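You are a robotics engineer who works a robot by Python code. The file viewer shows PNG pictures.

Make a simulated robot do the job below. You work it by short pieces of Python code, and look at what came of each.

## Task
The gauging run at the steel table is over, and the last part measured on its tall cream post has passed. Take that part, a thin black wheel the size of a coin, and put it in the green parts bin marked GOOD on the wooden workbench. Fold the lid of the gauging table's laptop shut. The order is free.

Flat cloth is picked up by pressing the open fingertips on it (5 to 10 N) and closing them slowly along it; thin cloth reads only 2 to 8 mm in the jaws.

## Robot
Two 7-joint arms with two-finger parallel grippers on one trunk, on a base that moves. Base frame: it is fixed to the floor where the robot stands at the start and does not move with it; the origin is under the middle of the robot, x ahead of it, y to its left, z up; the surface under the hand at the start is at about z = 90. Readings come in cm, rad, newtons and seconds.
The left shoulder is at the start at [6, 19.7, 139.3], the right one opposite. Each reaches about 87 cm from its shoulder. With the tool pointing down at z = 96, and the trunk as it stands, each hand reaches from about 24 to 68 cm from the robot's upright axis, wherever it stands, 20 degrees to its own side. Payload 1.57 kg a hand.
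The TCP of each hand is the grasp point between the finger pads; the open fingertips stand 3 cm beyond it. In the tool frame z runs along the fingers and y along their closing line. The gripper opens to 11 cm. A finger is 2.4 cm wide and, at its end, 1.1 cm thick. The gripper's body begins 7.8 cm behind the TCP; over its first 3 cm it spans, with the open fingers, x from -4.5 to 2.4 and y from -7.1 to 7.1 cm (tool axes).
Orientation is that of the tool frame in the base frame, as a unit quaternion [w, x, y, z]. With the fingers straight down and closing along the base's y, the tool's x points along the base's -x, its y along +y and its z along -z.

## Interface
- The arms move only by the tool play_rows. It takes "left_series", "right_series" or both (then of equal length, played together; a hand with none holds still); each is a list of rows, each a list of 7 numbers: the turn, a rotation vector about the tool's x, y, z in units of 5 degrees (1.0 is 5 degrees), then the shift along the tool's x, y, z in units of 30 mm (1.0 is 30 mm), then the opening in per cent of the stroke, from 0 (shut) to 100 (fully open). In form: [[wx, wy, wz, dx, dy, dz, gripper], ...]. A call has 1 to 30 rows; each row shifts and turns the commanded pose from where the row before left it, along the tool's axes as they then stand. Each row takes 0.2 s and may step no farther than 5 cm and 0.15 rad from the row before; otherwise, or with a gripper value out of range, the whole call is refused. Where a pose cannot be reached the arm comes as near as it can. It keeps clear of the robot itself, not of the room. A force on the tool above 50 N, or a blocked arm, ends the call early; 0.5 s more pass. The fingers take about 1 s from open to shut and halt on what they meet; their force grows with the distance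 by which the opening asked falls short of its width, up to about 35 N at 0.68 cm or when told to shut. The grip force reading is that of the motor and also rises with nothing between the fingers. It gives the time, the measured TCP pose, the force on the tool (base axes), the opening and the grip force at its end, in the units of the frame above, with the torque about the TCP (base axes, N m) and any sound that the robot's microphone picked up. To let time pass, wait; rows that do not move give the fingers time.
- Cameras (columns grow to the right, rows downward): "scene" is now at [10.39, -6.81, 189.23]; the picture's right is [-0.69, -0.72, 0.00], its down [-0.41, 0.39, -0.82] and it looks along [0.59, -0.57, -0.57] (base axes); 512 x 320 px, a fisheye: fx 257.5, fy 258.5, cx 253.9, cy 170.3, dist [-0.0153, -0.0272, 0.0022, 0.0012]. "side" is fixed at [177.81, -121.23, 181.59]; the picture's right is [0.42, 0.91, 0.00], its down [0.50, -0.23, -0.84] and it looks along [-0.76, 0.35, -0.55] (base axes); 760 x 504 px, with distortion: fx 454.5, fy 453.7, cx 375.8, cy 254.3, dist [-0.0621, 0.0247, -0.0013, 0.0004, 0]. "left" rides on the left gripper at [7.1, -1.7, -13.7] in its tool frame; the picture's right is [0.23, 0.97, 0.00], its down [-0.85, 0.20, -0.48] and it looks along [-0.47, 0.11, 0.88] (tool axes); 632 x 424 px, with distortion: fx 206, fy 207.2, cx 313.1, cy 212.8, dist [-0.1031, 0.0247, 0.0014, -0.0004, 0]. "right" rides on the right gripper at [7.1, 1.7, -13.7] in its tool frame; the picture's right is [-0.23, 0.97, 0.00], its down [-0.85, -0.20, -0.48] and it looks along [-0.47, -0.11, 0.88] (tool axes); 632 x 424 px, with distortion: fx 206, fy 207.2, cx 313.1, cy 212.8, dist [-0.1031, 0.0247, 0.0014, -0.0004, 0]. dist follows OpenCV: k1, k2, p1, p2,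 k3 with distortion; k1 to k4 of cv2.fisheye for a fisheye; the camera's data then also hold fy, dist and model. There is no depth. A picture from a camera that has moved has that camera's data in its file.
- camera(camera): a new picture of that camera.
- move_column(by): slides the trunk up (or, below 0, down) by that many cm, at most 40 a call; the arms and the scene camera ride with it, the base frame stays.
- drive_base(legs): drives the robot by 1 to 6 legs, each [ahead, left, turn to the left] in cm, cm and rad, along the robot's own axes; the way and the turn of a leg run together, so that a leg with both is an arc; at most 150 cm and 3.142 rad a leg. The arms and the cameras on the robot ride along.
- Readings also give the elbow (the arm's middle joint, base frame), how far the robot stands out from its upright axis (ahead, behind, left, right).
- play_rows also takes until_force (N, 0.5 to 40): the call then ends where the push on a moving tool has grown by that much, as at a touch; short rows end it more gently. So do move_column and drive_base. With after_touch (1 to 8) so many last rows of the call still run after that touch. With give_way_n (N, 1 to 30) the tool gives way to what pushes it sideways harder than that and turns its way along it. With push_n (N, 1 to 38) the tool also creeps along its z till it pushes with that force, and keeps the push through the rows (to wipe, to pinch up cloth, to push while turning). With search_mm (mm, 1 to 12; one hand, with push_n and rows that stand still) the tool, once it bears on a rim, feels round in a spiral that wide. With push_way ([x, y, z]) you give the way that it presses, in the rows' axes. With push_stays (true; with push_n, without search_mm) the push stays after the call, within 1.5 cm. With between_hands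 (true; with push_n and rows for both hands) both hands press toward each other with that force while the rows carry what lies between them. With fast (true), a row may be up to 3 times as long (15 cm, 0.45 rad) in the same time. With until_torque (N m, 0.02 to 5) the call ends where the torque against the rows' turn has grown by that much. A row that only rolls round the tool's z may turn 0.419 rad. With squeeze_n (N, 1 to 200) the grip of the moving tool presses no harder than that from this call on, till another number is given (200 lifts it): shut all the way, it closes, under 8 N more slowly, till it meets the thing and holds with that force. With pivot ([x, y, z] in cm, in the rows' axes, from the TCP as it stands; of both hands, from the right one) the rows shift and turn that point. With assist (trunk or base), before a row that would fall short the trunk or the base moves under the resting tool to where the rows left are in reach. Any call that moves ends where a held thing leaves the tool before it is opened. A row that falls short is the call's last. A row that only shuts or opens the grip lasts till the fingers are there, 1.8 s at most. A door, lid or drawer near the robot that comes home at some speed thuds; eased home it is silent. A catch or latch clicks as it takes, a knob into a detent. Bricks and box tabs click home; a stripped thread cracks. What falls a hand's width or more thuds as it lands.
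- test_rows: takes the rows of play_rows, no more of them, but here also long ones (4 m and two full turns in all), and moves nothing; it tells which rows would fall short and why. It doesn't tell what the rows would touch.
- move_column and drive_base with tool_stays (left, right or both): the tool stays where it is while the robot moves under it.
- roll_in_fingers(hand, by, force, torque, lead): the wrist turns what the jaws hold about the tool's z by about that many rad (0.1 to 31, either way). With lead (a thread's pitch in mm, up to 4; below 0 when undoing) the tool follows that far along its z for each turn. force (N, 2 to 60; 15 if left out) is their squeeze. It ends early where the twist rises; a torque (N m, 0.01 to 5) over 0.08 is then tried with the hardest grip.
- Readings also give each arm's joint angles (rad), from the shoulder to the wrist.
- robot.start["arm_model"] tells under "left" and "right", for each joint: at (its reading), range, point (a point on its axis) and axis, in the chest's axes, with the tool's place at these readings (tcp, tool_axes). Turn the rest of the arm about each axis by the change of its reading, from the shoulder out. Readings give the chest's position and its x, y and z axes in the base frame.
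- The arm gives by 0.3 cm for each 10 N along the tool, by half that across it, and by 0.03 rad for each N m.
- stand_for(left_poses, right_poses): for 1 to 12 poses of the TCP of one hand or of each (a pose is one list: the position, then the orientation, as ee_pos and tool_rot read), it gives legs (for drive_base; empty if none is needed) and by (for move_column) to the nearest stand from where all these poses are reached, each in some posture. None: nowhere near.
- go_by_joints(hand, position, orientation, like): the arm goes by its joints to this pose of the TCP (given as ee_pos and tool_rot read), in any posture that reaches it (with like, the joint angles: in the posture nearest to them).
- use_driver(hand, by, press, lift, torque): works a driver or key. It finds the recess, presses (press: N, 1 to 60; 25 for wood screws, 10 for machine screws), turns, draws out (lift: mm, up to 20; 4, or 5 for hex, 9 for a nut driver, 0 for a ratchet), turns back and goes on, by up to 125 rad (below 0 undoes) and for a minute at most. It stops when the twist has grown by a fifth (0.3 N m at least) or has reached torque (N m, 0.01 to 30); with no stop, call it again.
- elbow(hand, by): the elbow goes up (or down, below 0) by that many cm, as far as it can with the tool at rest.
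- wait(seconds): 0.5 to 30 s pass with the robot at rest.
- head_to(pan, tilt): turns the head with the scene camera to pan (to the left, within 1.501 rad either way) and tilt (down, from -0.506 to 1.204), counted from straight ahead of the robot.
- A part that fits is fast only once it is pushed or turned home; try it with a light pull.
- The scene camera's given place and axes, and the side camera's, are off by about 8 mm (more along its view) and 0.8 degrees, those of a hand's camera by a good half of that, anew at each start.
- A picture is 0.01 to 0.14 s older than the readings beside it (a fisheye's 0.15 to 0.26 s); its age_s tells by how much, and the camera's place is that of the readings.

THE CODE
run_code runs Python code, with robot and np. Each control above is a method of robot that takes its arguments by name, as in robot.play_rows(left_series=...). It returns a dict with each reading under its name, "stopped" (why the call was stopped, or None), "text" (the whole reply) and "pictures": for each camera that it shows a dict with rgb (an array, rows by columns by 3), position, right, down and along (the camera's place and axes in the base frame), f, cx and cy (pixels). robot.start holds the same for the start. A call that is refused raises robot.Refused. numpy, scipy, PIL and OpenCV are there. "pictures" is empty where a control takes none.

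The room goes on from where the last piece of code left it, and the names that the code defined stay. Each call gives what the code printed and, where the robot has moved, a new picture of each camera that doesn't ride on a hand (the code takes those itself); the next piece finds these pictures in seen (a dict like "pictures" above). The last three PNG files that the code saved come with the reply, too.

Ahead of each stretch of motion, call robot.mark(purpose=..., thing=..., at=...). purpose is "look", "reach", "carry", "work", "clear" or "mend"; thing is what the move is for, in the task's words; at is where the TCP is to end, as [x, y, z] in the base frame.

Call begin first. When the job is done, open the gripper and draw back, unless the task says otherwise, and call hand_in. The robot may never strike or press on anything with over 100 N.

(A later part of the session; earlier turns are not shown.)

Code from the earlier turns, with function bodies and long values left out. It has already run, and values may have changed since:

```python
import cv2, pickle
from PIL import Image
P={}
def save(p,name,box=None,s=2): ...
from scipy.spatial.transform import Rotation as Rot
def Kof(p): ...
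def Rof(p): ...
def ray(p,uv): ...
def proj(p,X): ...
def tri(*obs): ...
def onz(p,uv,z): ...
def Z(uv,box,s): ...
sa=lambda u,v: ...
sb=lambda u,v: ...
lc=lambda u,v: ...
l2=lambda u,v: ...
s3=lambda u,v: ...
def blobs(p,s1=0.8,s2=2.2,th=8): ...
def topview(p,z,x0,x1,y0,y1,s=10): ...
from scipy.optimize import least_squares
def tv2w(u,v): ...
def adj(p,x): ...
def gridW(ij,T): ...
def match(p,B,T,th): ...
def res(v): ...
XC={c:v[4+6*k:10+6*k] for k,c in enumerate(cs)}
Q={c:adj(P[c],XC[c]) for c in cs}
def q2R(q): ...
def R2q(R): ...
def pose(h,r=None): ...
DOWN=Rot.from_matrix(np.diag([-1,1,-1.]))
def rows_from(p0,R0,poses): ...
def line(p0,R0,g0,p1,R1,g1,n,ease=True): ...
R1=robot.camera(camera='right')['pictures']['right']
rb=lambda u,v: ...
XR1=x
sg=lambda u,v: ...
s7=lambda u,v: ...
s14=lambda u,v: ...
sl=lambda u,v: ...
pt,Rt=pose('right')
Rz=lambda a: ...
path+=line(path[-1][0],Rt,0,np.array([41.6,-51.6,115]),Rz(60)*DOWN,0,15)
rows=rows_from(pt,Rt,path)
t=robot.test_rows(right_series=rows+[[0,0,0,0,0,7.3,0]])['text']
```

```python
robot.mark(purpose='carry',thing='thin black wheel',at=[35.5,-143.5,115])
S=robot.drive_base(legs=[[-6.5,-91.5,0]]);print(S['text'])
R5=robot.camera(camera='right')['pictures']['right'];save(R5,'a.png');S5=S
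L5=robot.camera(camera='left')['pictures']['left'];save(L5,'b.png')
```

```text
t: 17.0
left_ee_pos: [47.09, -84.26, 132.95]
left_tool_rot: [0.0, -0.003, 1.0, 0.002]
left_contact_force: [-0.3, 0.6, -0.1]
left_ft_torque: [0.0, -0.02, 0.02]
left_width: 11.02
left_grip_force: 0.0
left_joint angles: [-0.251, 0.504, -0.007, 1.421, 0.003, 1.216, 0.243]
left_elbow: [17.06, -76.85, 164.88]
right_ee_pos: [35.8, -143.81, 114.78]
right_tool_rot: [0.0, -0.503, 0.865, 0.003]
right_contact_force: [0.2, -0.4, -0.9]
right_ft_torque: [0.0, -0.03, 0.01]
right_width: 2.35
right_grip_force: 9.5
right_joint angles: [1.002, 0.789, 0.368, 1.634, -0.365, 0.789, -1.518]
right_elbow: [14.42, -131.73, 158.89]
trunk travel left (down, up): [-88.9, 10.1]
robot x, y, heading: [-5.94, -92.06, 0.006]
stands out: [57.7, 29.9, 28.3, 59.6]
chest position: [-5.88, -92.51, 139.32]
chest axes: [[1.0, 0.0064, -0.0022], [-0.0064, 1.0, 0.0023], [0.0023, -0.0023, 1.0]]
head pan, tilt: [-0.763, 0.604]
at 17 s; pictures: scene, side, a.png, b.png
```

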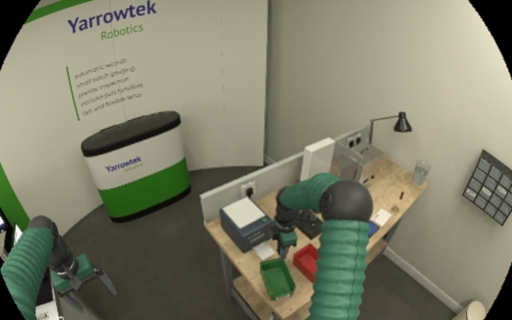

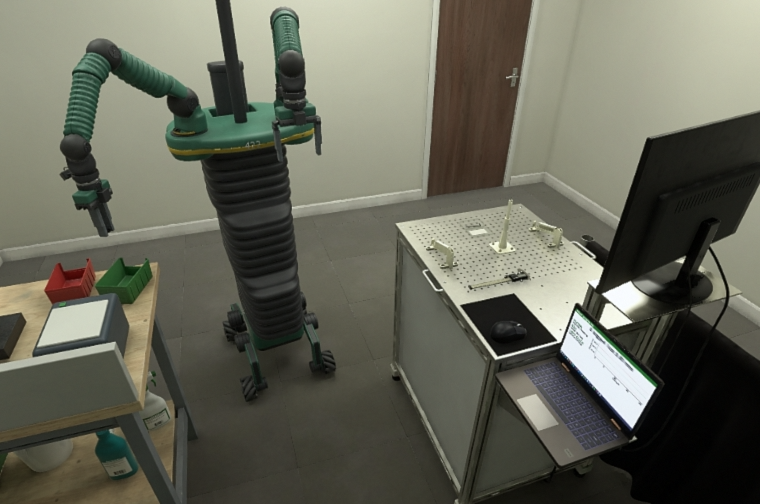

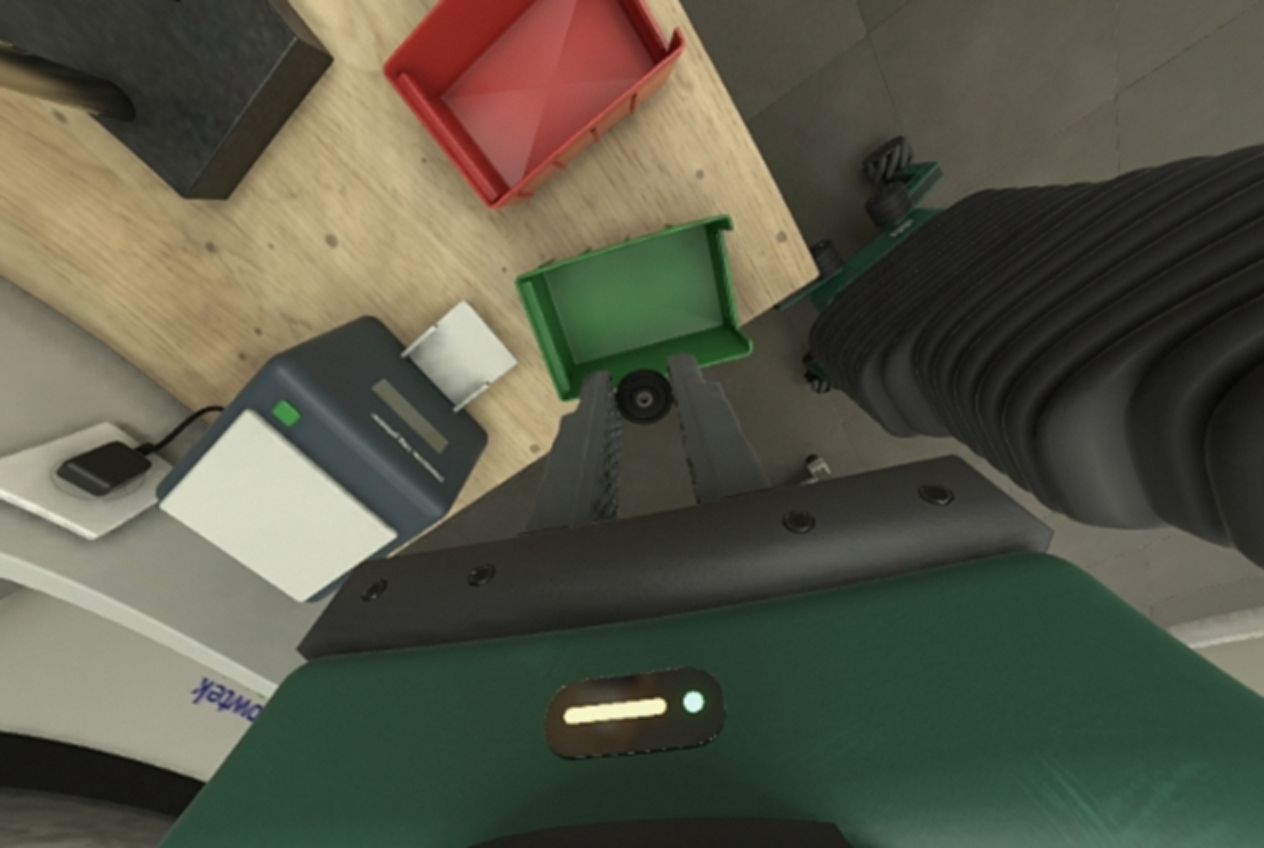

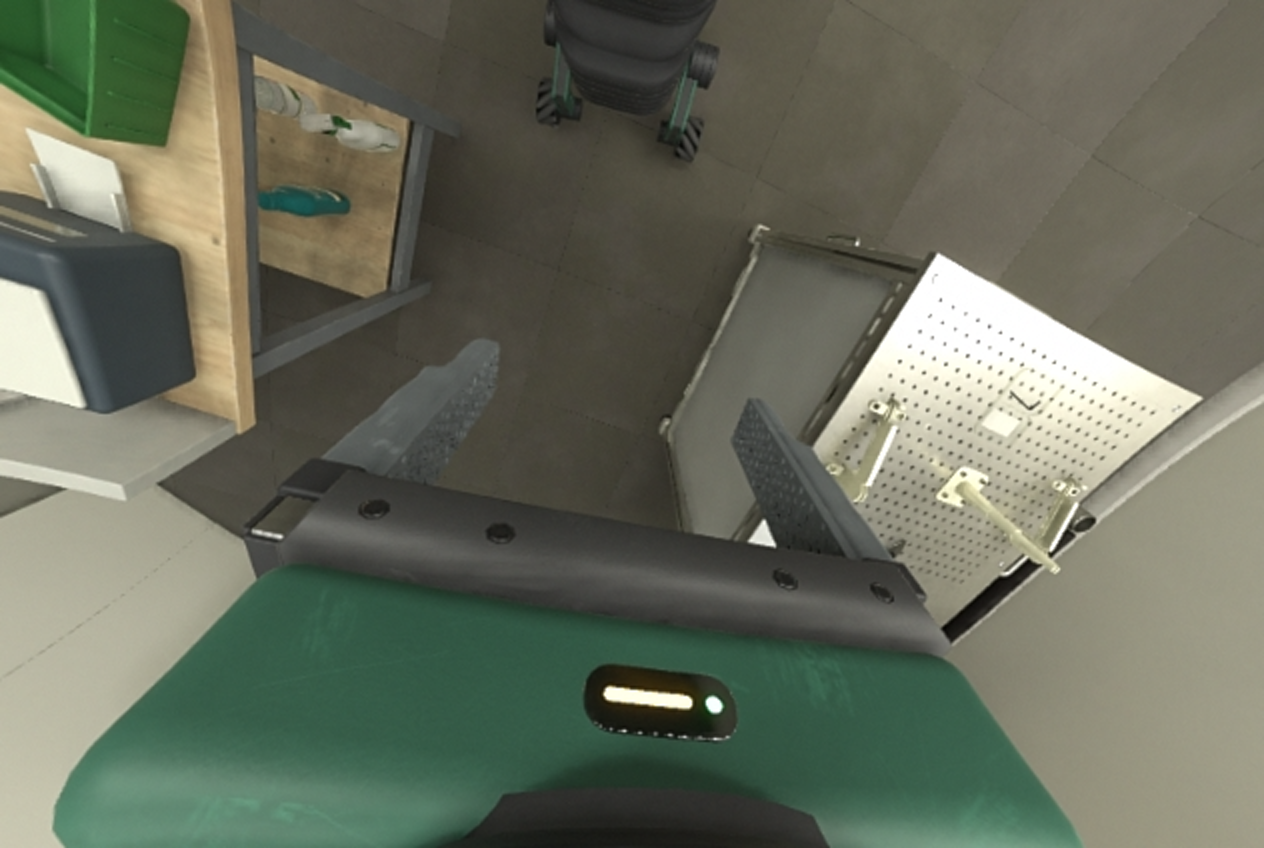

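```python
def mount(pref,x):
    R=Rof(pref);return R.T@x[:3],R.T@x[3:]
MO={'right':mount(R1,XR1),'left':mount(P['left'],XC['left']),'scene':mount(P['scene'],XC['scene']),'side':mount(P['side'],XC['side'])}
def cal(p,c):
    R=Rof(p);return adj(p,np.r_[R@MO[c][0],R@MO[c][1]])
def cam(c): return cal(robot.camera(camera=c)['pictures'][c],c)
q5=cal(R5,'right');ql5=cal(L5,'left')
print('back left top',tri((Q['side'],sg(762,343)),(q5,l2(562,401)),(ql5,l2(86,135))))
print('back right top',tri((Q['side'],sg(572,331)),(q5,l2(516,279))))
print('back left bottom',tri((Q['side'],sg(795,441)),(ql5,l2(165,146))))
print('bench corner',tri((Q['side'],sg(947,193)),(q5,l2(819,274))))
C=np.array([onz(q5,l2(*uv),89.7) for uv in [(544,272),(576,364),(722,324),(705,226)]]);print(C,C.mean(0))
acc=np.mean([cam('scene')['rgb'].astype(float) for i in range(4)],0).astype(np.uint8)
save(acc,'a.png',(245,240,325,310),s=12)
```

```text
back left top (array([  45.19, -142.25,   97.42]), [0.29, 0.11, 0.32])
back right top (array([  40.59, -151.15,   97.59]), [0.07, 0.07])
back left bottom (array([  44.55, -142.41,   90.31]), [0.05, 0.05])
bench corner (array([  22.18, -133.44,   89.83]), [0.02, 0.02])
[[  40.57 -150.43   89.7 ]
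 [  44.75 -142.35   89.7 ]
 [  31.71 -135.7    89.7 ]
 [  27.52 -143.55   89.7 ]] [  36.14 -143.01   89.7 ]
at 17 s; pictures: a.png
```

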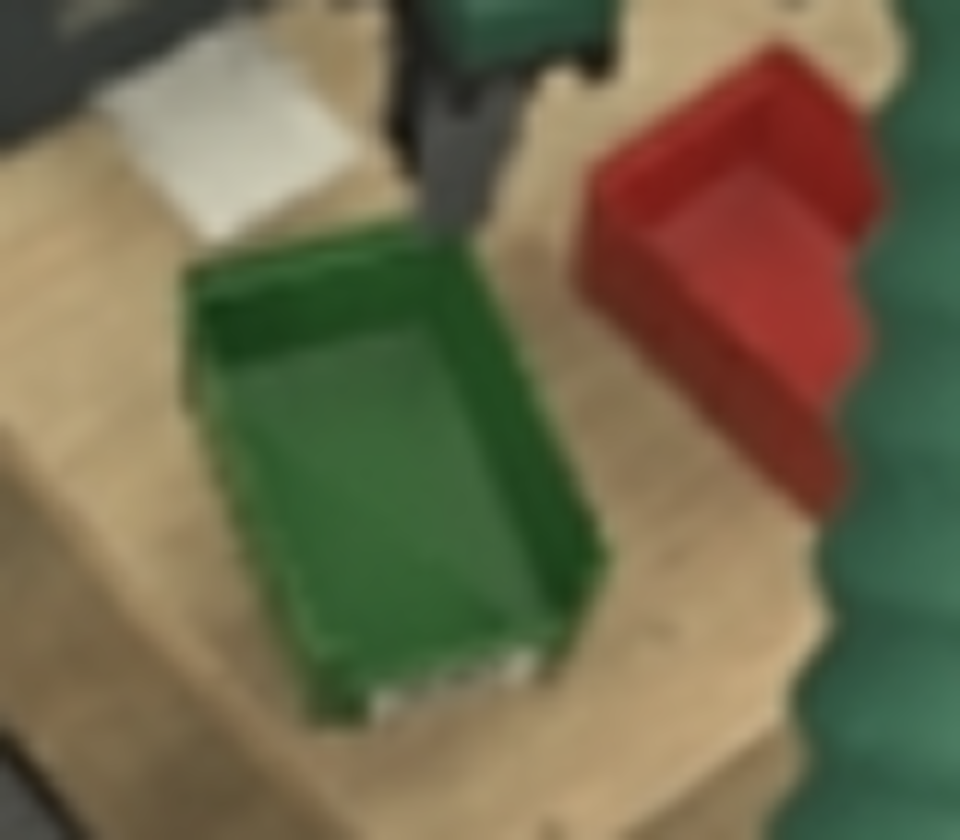

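```python
tg=np.array([36.1,-143.1,93.9])
robot.mark(purpose='carry',thing='thin black wheel into the green parts bin marked GOOD',at=list(tg))
pt,Rt=pose('right')
path=line(pt,Rt,0,tg+[0,0,1.3],Rz(62)*DOWN,0,8)+[(tg+[0,0,.4],Rz(62)*DOWN,0),(tg,Rz(62)*DOWN,0)]
S=robot.play_rows(right_series=rows_from(pt,Rt,path))
print(S['right_ee_pos'],S['right_width'],S['right_contact_force'],S['stopped'])
save(cam('right'),'a.png')
```

```text
[36.05, -143.15, 94.06] 2.35 [0.0, 1.0, -0.3] None
at 19 s; pictures: scene, side, a.png
```

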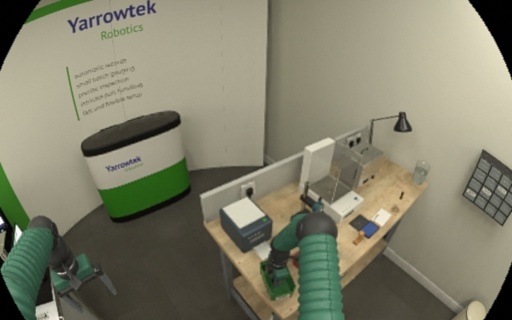

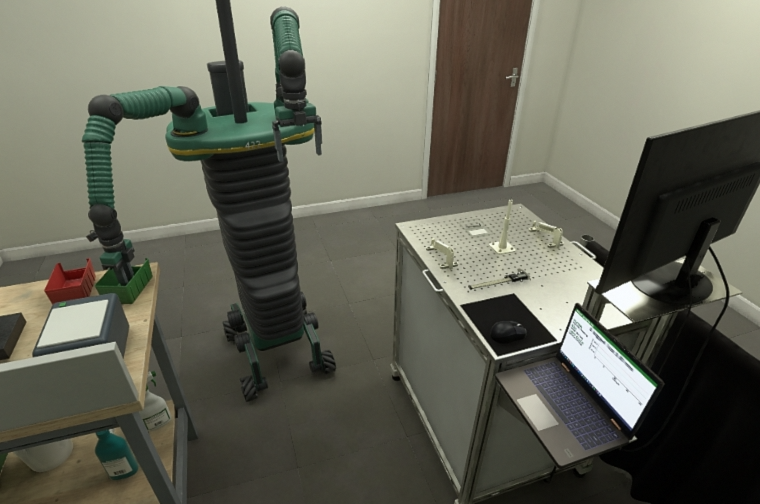

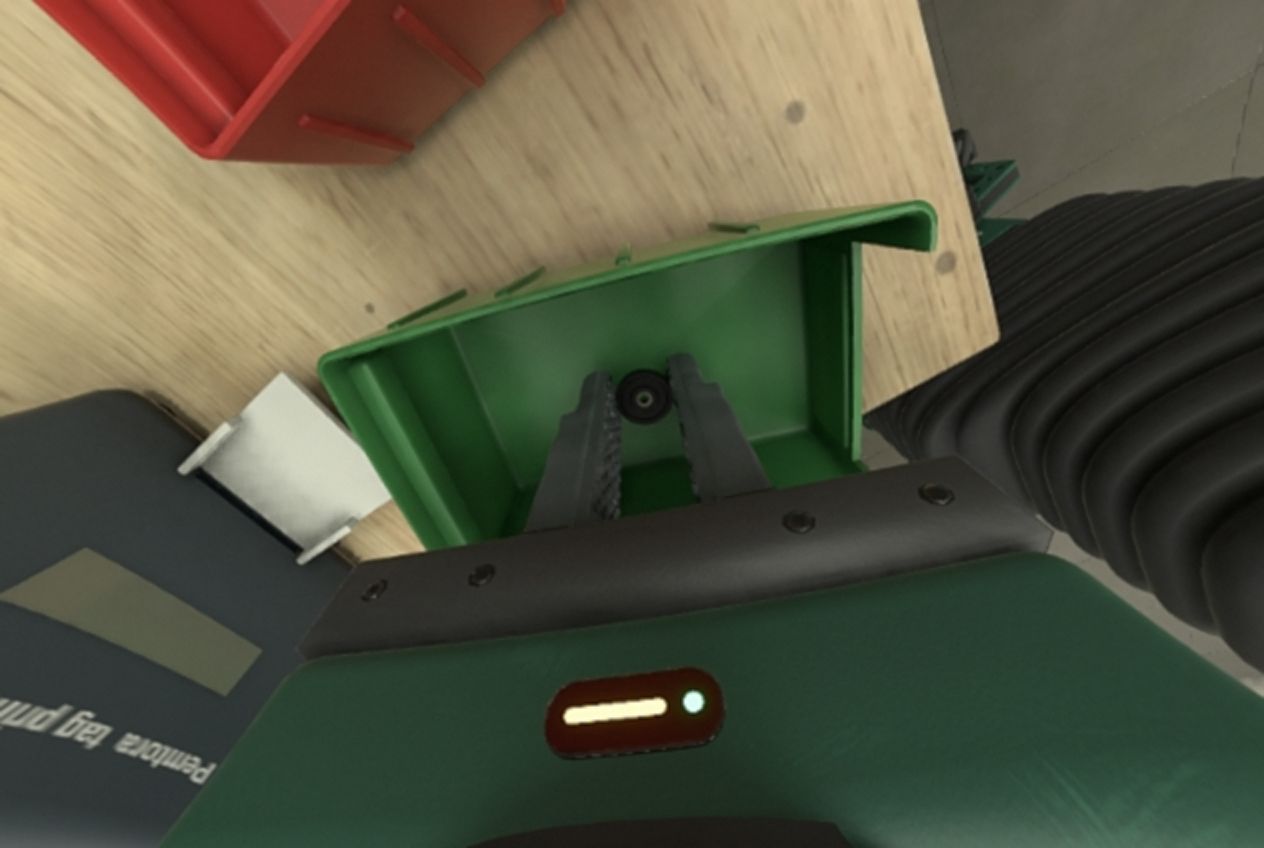

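```python
robot.mark(purpose='clear',thing='thin black wheel',at=[31,-114,122])
S=robot.play_rows(right_series=[[0,0,0,0,0,0,38]])
print(S['text'])
save(cam('right'),'a.png',(200,100,460,280),s=4)
```

```text
t: 20.0
left_ee_pos: [47.08, -84.14, 133.02]
left_tool_rot: [-0.001, -0.003, 1.0, 0.0]
left_contact_force: [0.0, 0.2, 0.1]
left_mean force: [-0.03, -0.44, 0.32]
left_ft_torque: [-0.01, 0.0, 0.0]
left_width: 11.02
left_grip_force: 0.0
left_joint angles: [-0.25, 0.503, -0.007, 1.422, 0.003, 1.216, 0.243]
left_elbow: [17.26, -76.78, 164.96]
right_ee_pos: [36.08, -143.19, 94.06]
right_tool_rot: [0.001, -0.517, 0.856, 0.002]
right_contact_force: [0.4, -0.3, -0.5]
right_mean force: [0.29, 0.33, 0.07]
right_ft_torque: [-0.02, 0.0, 0.02]
right_width: 4.19
right_grip_force: 0.1
right_joint angles: [0.883, 1.295, 0.227, 1.415, -0.478, 0.485, -1.468]
right_elbow: [20.31, -135.01, 144.41]
right joints allow a turn about the tool's z of: [5.585, -1.92]
trunk travel left (down, up): [-88.9, 10.1]
robot x, y, heading: [-5.94, -92.04, 0.006]
stands out: [57.8, 29.9, 28.3, 59.1]
chest position: [-5.69, -92.49, 139.13]
chest axes: [[1.0, 0.0065, -0.0025], [-0.0065, 1.0, 0.002], [0.0025, -0.0019, 1.0]]
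head pan, tilt: [-0.763, 0.604]
at 20 s; pictures: scene, side, a.png
```

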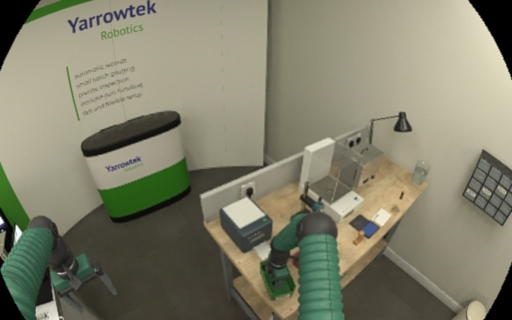

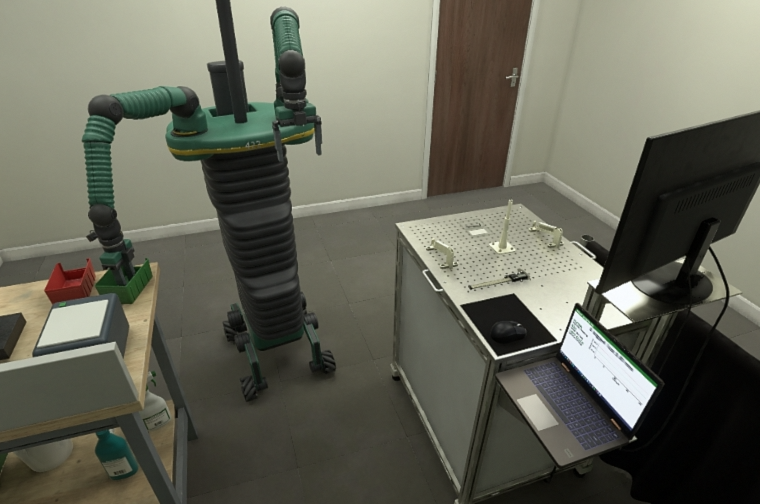

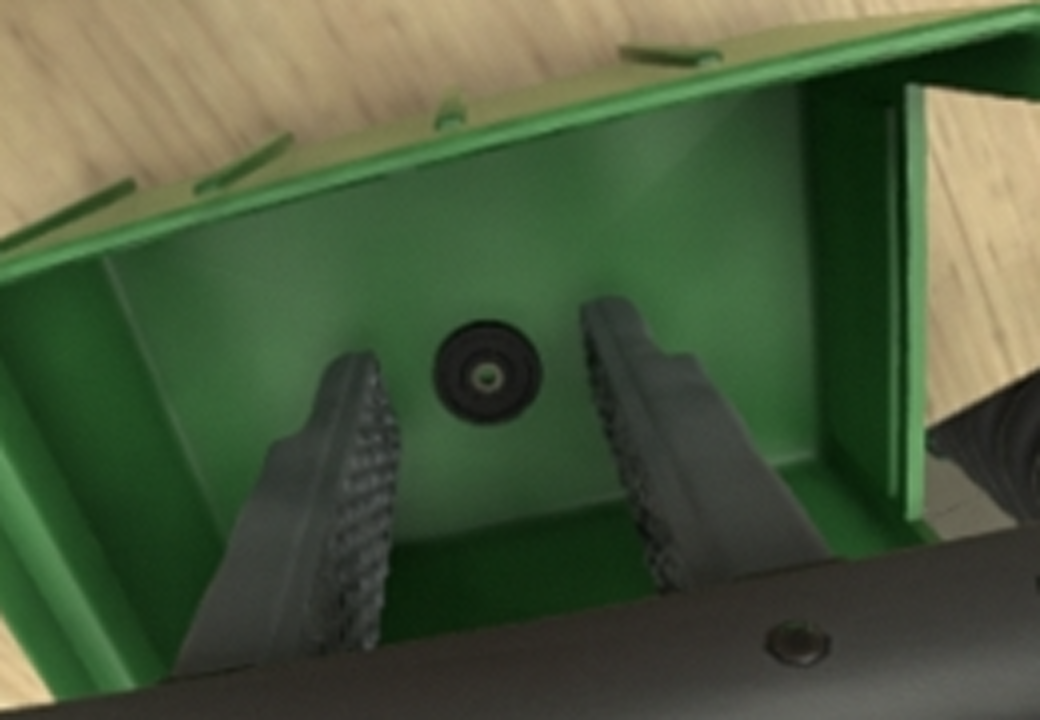

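```python
pt,Rt=pose('right')
path=[(pt+[0,0,h],Rt,38) for h in (1.5,4.5,8)]
a=pt+[0,0,8];b=pt+[0,0,26];c=np.array([32,-114,125.])
n=14
for k in range(1,n+1):
    t=k/n;t=t+.6*t*t*(1-t)
    path.append(((1-t)**2*a+2*t*(1-t)*b+t*t*c,Rz(62*(1-t))*DOWN,38+62*t))
S=robot.play_rows(right_series=rows_from(pt,Rt,path))
print(S['right_ee_pos'],S['right_width'],S['stands out'],S['stopped'])
save(cam('scene'),'a.png',(245,240,325,310),s=8)
# laptop fit
def lap(v,u,r,ang,off=0):
    ex=np.array([np.cos(v[3]),np.sin(v[3]),0]);ef=np.array([ex[1],-ex[0],0]);ez=np.array([0,0,1.])
    a=np.radians(ang);return v[:3]+u*ex+r*(np.cos(a)*ef+np.sin(a)*ez)+off*(-np.sin(a)*ef+np.cos(a)*ez)
h1=onz(Q['side'],sl(563,507),85.7);h2=onz(Q['side'],sl(916,905),85.7)
LV=np.r_[(h1+h2)/2,np.arctan2(*(h2-h1)[1::-1])];print(LV,np.degrees(LV[3]))
f=least_squares(lambda x:np.r_[proj(Q['side'],lap(LV,-x[0],x[1],x[2]))[0]-sl(636,52),proj(Q['side'],lap(LV,x[0],x[1],x[2]))[0]-sl(1250,620)],[14.7,20.5,105]);print(f.x,f.fun)
print(lap(LV,-f.x[0],f.x[1],f.x[2]),lap(LV,*f.x))
print('shelf',tri((Q['side'],sb(586,63)),(Q['scene'],s3(408,545))))
save(Q['side'],'b.png',(560,100,760,340),s=5)
```

```text
[32.15, -113.77, 124.63] 10.98 [57.7, 29.9, 28.3, 28.9] None
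[130.58 -35.25  85.7   -0.13] -7.3013487532789165
[14.71 19.66 93.94] [ 0.07 -0.07 -0.05  0.06]
[116.16 -32.04 105.31] [145.35 -35.78 105.31]
shelf (array([117.03, -29.51, 112.11]), [1.21, 1.21])
at 25 s; pictures: scene, side, a.png, b.png
```

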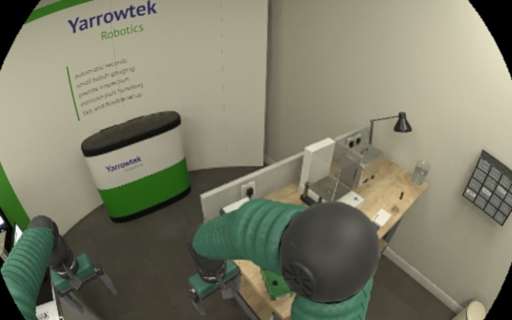

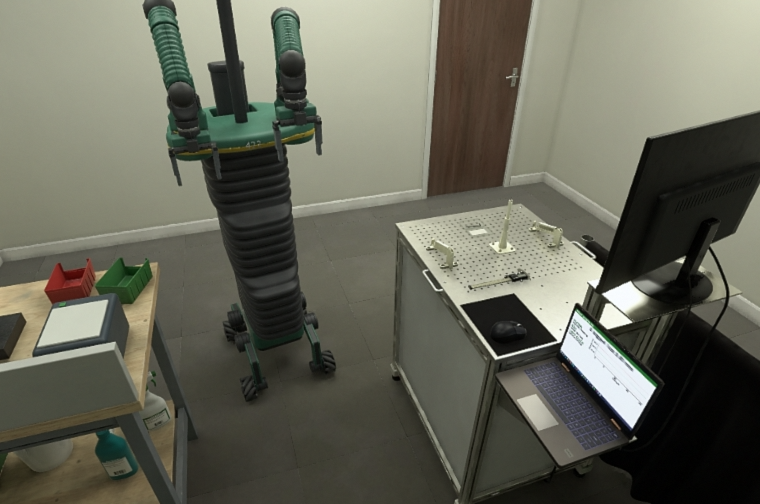

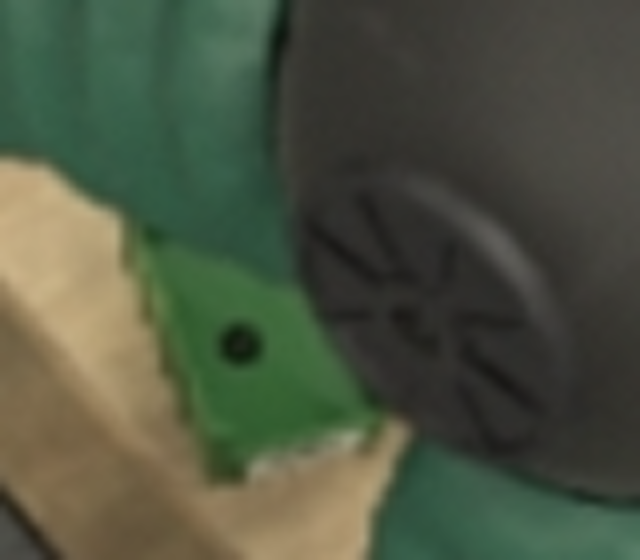

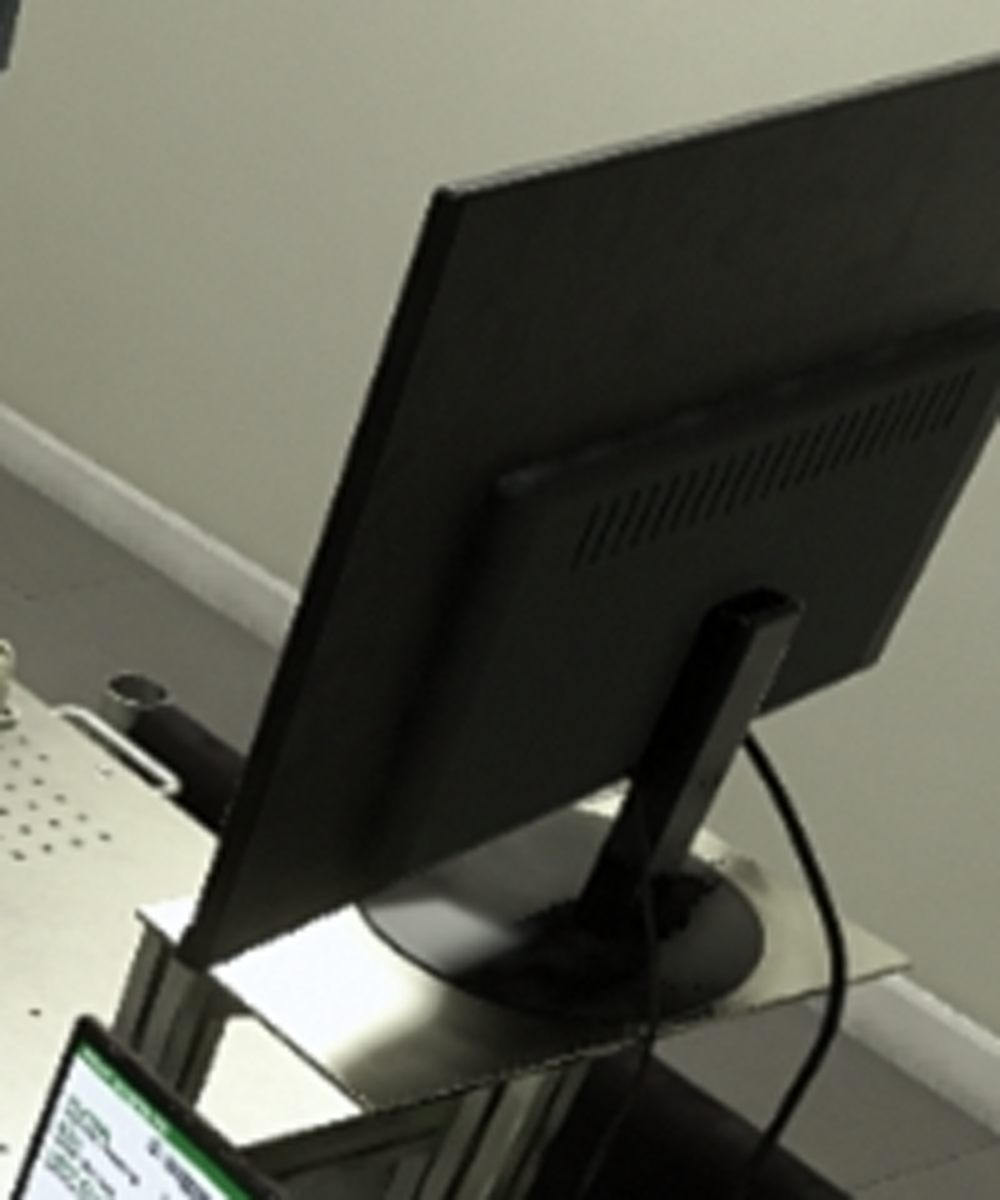

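```python
yawL=np.degrees(LV[3])
def toolR(a): return Rz(90+yawL)*Rot.from_euler('y',-a,degrees=True)*DOWN
print(toolR(25).as_matrix())
U=9.5;RC=17.3;TH=0.6
def lidpose(ang,a,gap=0):
    R=toolR(a);c=lap(LV,U,RC,ang,TH+gap)
    return c-R.apply([1.2,0,3]),R
def tilt(ang): return np.interp(ang,[0,94],[10,20])
base_now=np.array(S['robot x, y, heading'][:2]+[0.])
for B in ([105,-100,0],):
    off=base_now-np.array(B)
    pl,Rl=pose('left')
    p,R=lidpose(94,20,3)
    path=[(p+[0,0,8]+off,R,0),(p+off,R,0)]+[(lidpose(g,tilt(g))[0]+off,toolR(tilt(g)),0) for g in (90,75,60,45,30,15,0,-3)]
    print([x[0]-off for x in path])
    print(robot.test_rows(left_series=rows_from(pl,Rl,path))['text'])
```

```text
[[-0.12 -0.99  0.05]
 [-0.9   0.13  0.42]
 [-0.42 -0.   -0.91]]
[array([140.63, -31.59, 113.94]), array([140.63, -31.59, 105.94]), array([140.1 , -35.73, 106.23]), array([139.54, -40.11, 105.79]), array([139.01, -44.22, 104.2 ]), array([138.56, -47.77, 101.56]), array([138.2 , -50.54,  98.06]), array([137.98, -52.31,  93.94]), array([137.89, -52.96,  89.46]), array([137.89, -52.97,  88.56])]
every row is in reach
at 25 s; pictures: scene, side
```

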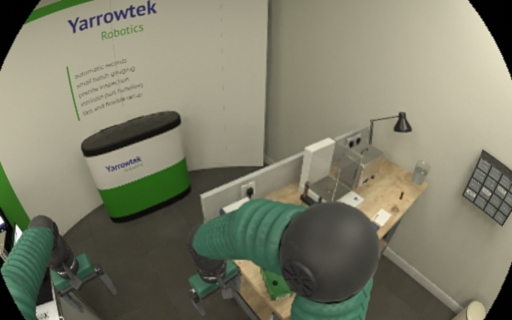

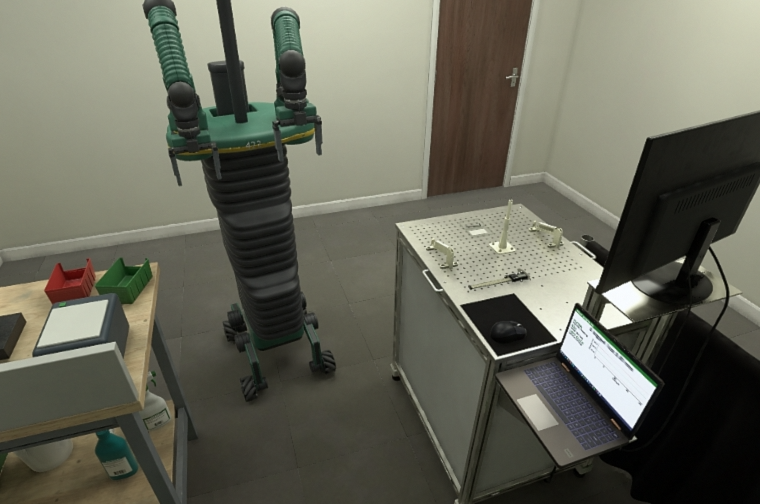

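```python
robot.mark(purpose='reach',thing="lid of the gauging table's laptop",at=[158,-92,133])
S=robot.drive_base(legs=[[110.9,-8.4,0]]);print(S['stopped'],S['robot x, y, heading'])
robot.mark(purpose='look',thing="lid of the gauging table's laptop",at=S['left_ee_pos'])
S=robot.head_to(pan=1.25,tilt=0.85);print(S['text'])
sc=cam('scene');save(sc,'a.png',s=3)
ql=cam('left');save(ql,'b.png')
qr=cam('right');save(qr,'c.png')
```

```text
None [104.78, -100.35, -0.001]
t: 32.8
left_ee_pos: [158.07, -92.52, 132.96]
left_tool_rot: [-0.001, 0.0, 1.0, 0.002]
left_contact_force: [-0.5, -0.2, -0.3]
left_ft_torque: [0.02, -0.02, 0.0]
left_width: 11.02
left_grip_force: 0.0
left_joint angles: [-0.253, 0.506, -0.007, 1.417, 0.003, 1.218, 0.246]
left_elbow: [128.71, -84.91, 164.75]
right_ee_pos: [143.0, -121.92, 124.63]
right_tool_rot: [0.0, 0.007, 1.0, -0.002]
right_contact_force: [0.7, 0.0, 0.0]
right_ft_torque: [0.02, -0.02, -0.03]
right_width: 10.98
right_grip_force: 0.0
right_joint angles: [0.319, 0.161, 0.278, 2.243, -0.07, 0.74, 0.019]
right_elbow: [119.22, -121.65, 169.36]
trunk travel left (down, up): [-88.9, 10.1]
robot x, y, heading: [104.76, -100.36, -0.001]
stands out: [57.7, 30.6, 28.5, 28.9]
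chest position: [105.2, -100.32, 139.23]
chest axes: [[1.0, -0.0011, -0.0021], [0.0011, 1.0, 0.0005], [0.0021, -0.0005, 1.0]]
head pan, tilt: [1.251, 0.852]
at 33 s; pictures: scene, side, a.png, b.png, c.png
```

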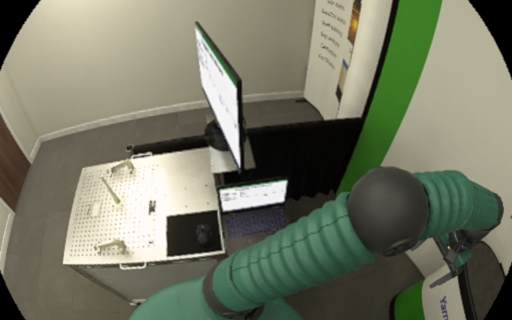

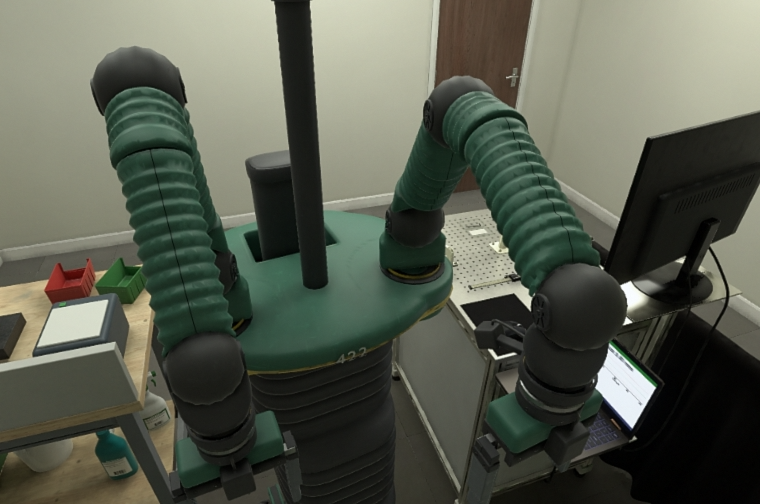

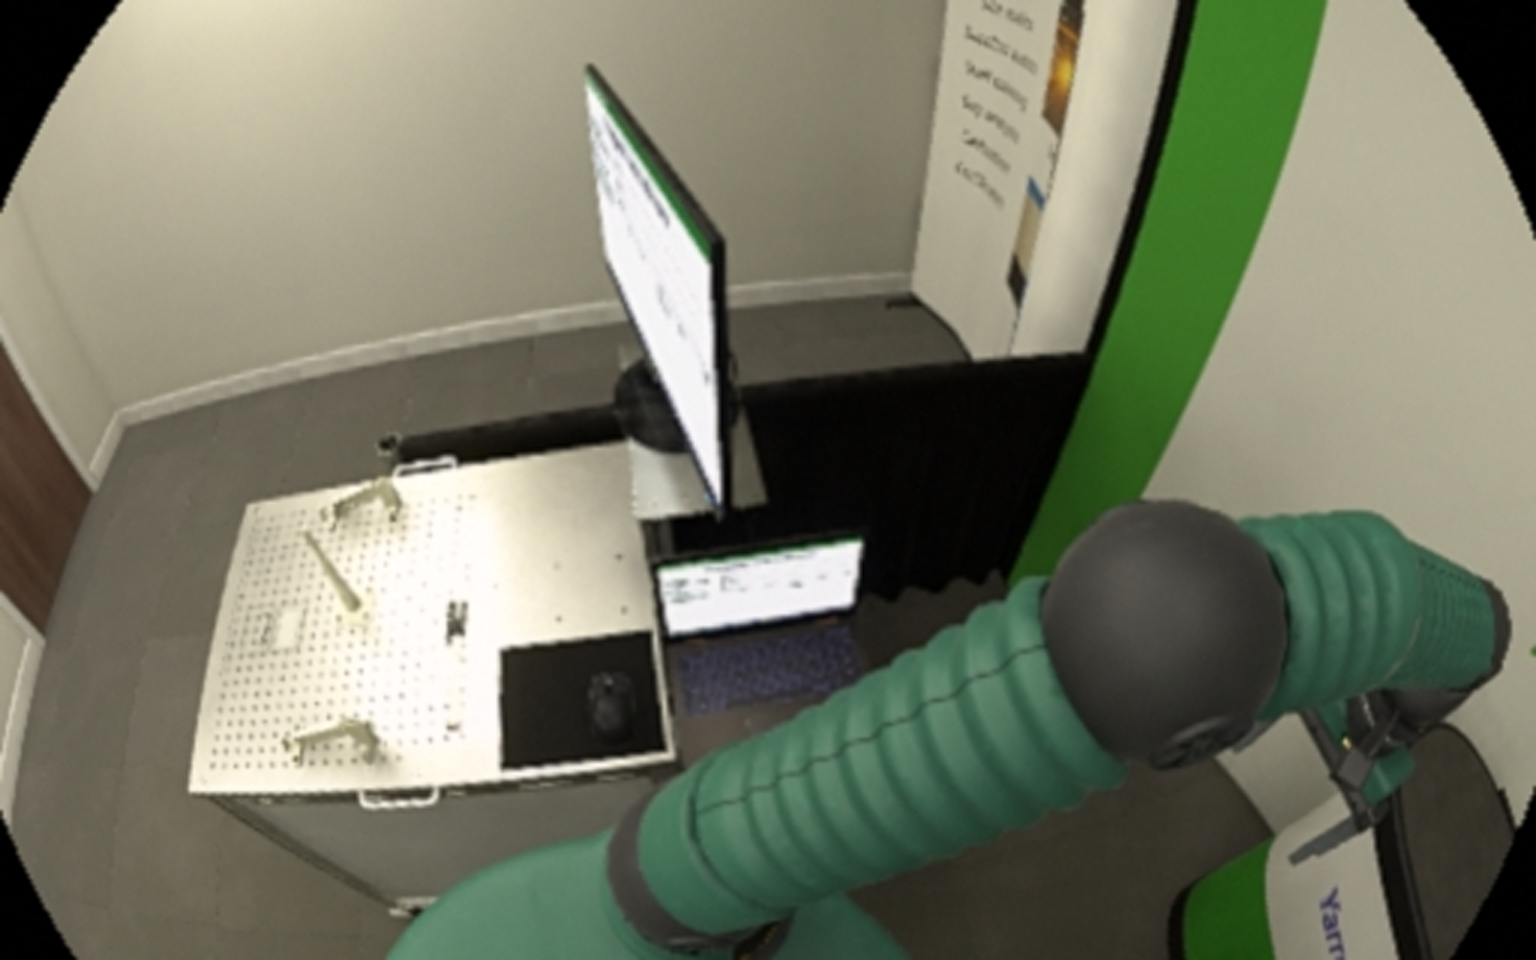

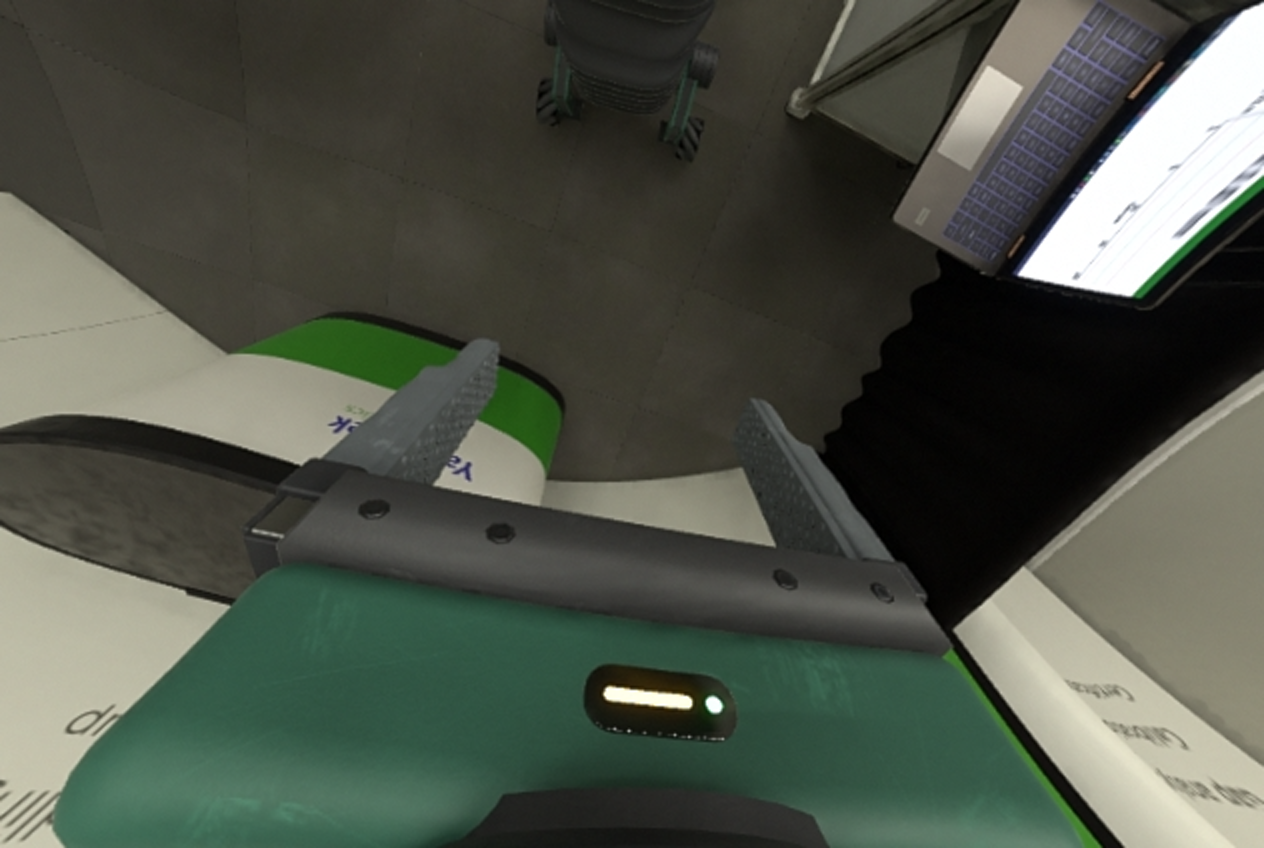

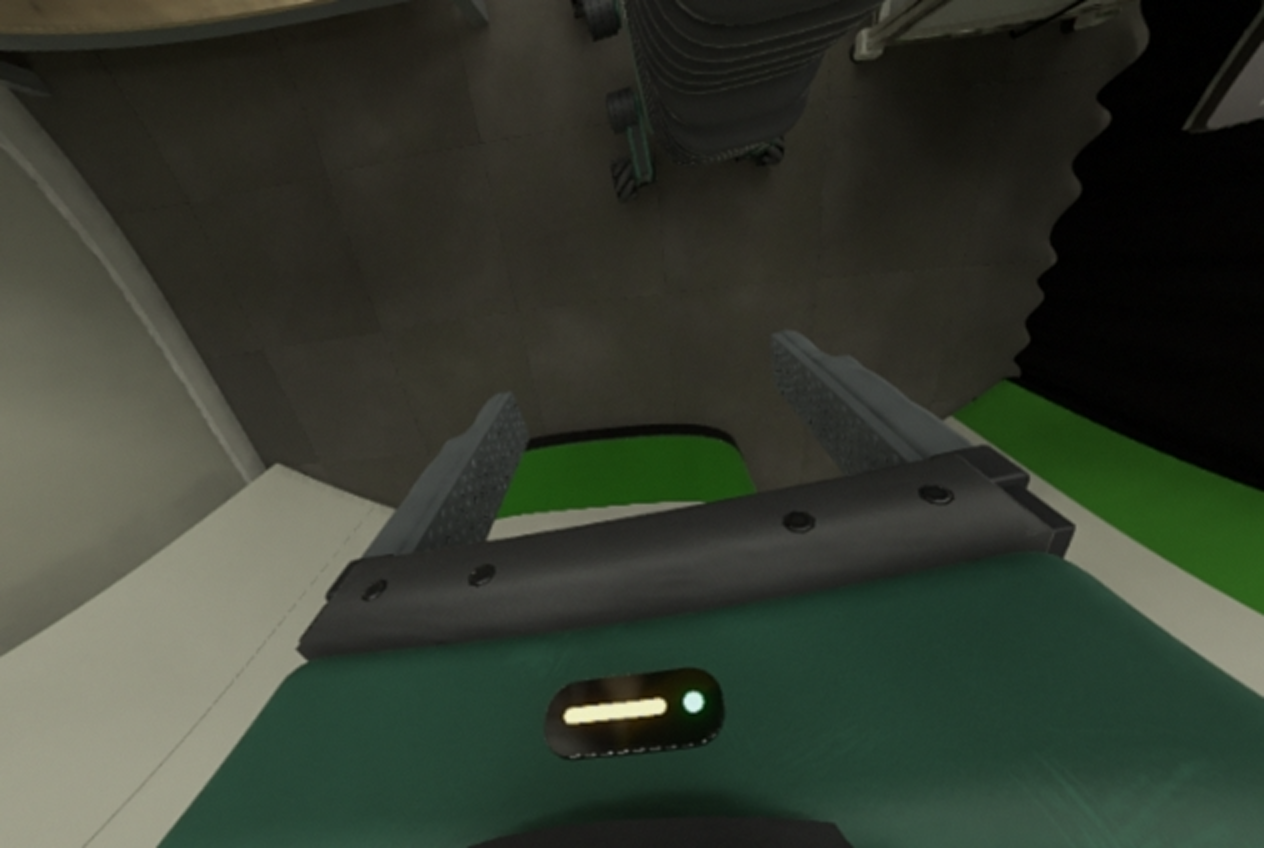

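```python
sm=lambda u,v:Z((u,v),(560,100),5)
print('shelf near',tri((Q['side'],sm(135,911)),(sc,s3(634,519))))
print('shelf far',tri((Q['side'],sm(366,1111)),(sc,s3(767,502))))
print('mon BR back',tri((Q['side'],sm(205,968)),(sc,s3(725,520))))
print('mon TR back',tri((Q['side'],sm(462,200)),(sc,s3(725,240))))
print('scr TR',tri((Q['side'],sl(1210,630)),(sc,s3(863,539)),(ql,l2(1141,299))))
print('scr TL',tri((Q['side'],sl(640,94)),(sc,s3(657,565))))
print('scr BR',tri((Q['side'],sl(1030,940)),(sc,s3(854,606)),(ql,l2(1017,274))))
print('h1',tri((Q['side'],sl(563,507)),(ql,l2(1146,80)),(sc,s3(692,644))))
print('h2',tri((Q['side'],sl(916,905)),(ql,l2(1017,245)),(sc,s3(828,621))))
def over(p,X,name,box,s):
    im=cv2.resize(np.ascontiguousarray(p['rgb'][box[1]:box[3],box[0]:box[2]]),None,fx=s,fy=s,interpolation=cv2.INTER_CUBIC)
    im=(255*(im/255.)**.6).astype(np.uint8)
    for u in (proj(p,X)-box[:2]+.5)*s-.5: cv2.circle(im,tuple(int(t) for t in u),4,(255,0,0),-1)
    Image.fromarray(im).save(name)
X=[lap(LV,u,r,a) for u in(-14.7,14.7) for r,a in((0,0),(19.7,94),(20,-1))]
over(sc,X,'a.png',(195,140,305,260),9);over(ql,X,'b.png',(430,0,632,170),6)
```

```text
shelf near (array([115.3 , -28.89, 110.37]), [0.05, 0.05])
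shelf far (array([132.18, -31.99, 111.07]), [0.01, 0.01])
mon BR back (array([125.23, -37.19, 116.35]), [0.13, 0.13])
mon TR back (array([125.84, -38.35, 153.77]), [0.02, 0.02])
scr TR (array([144.65, -36.45, 104.54]), [0.08, 0.42, 0.36])
scr TL (array([116.92, -32.1 , 103.82]), [0.02, 0.02])
scr BR (array([144.5 , -37.49,  89.46]), [0.18, 0.39, 0.32])
h1 (array([120.25, -33.57,  85.11]), [0.13, 0.58, 0.71])
h2 (array([140.65, -37.18,  86.49]), [0.14, 0.28, 0.29])
at 33 s; pictures: a.png, b.png
```

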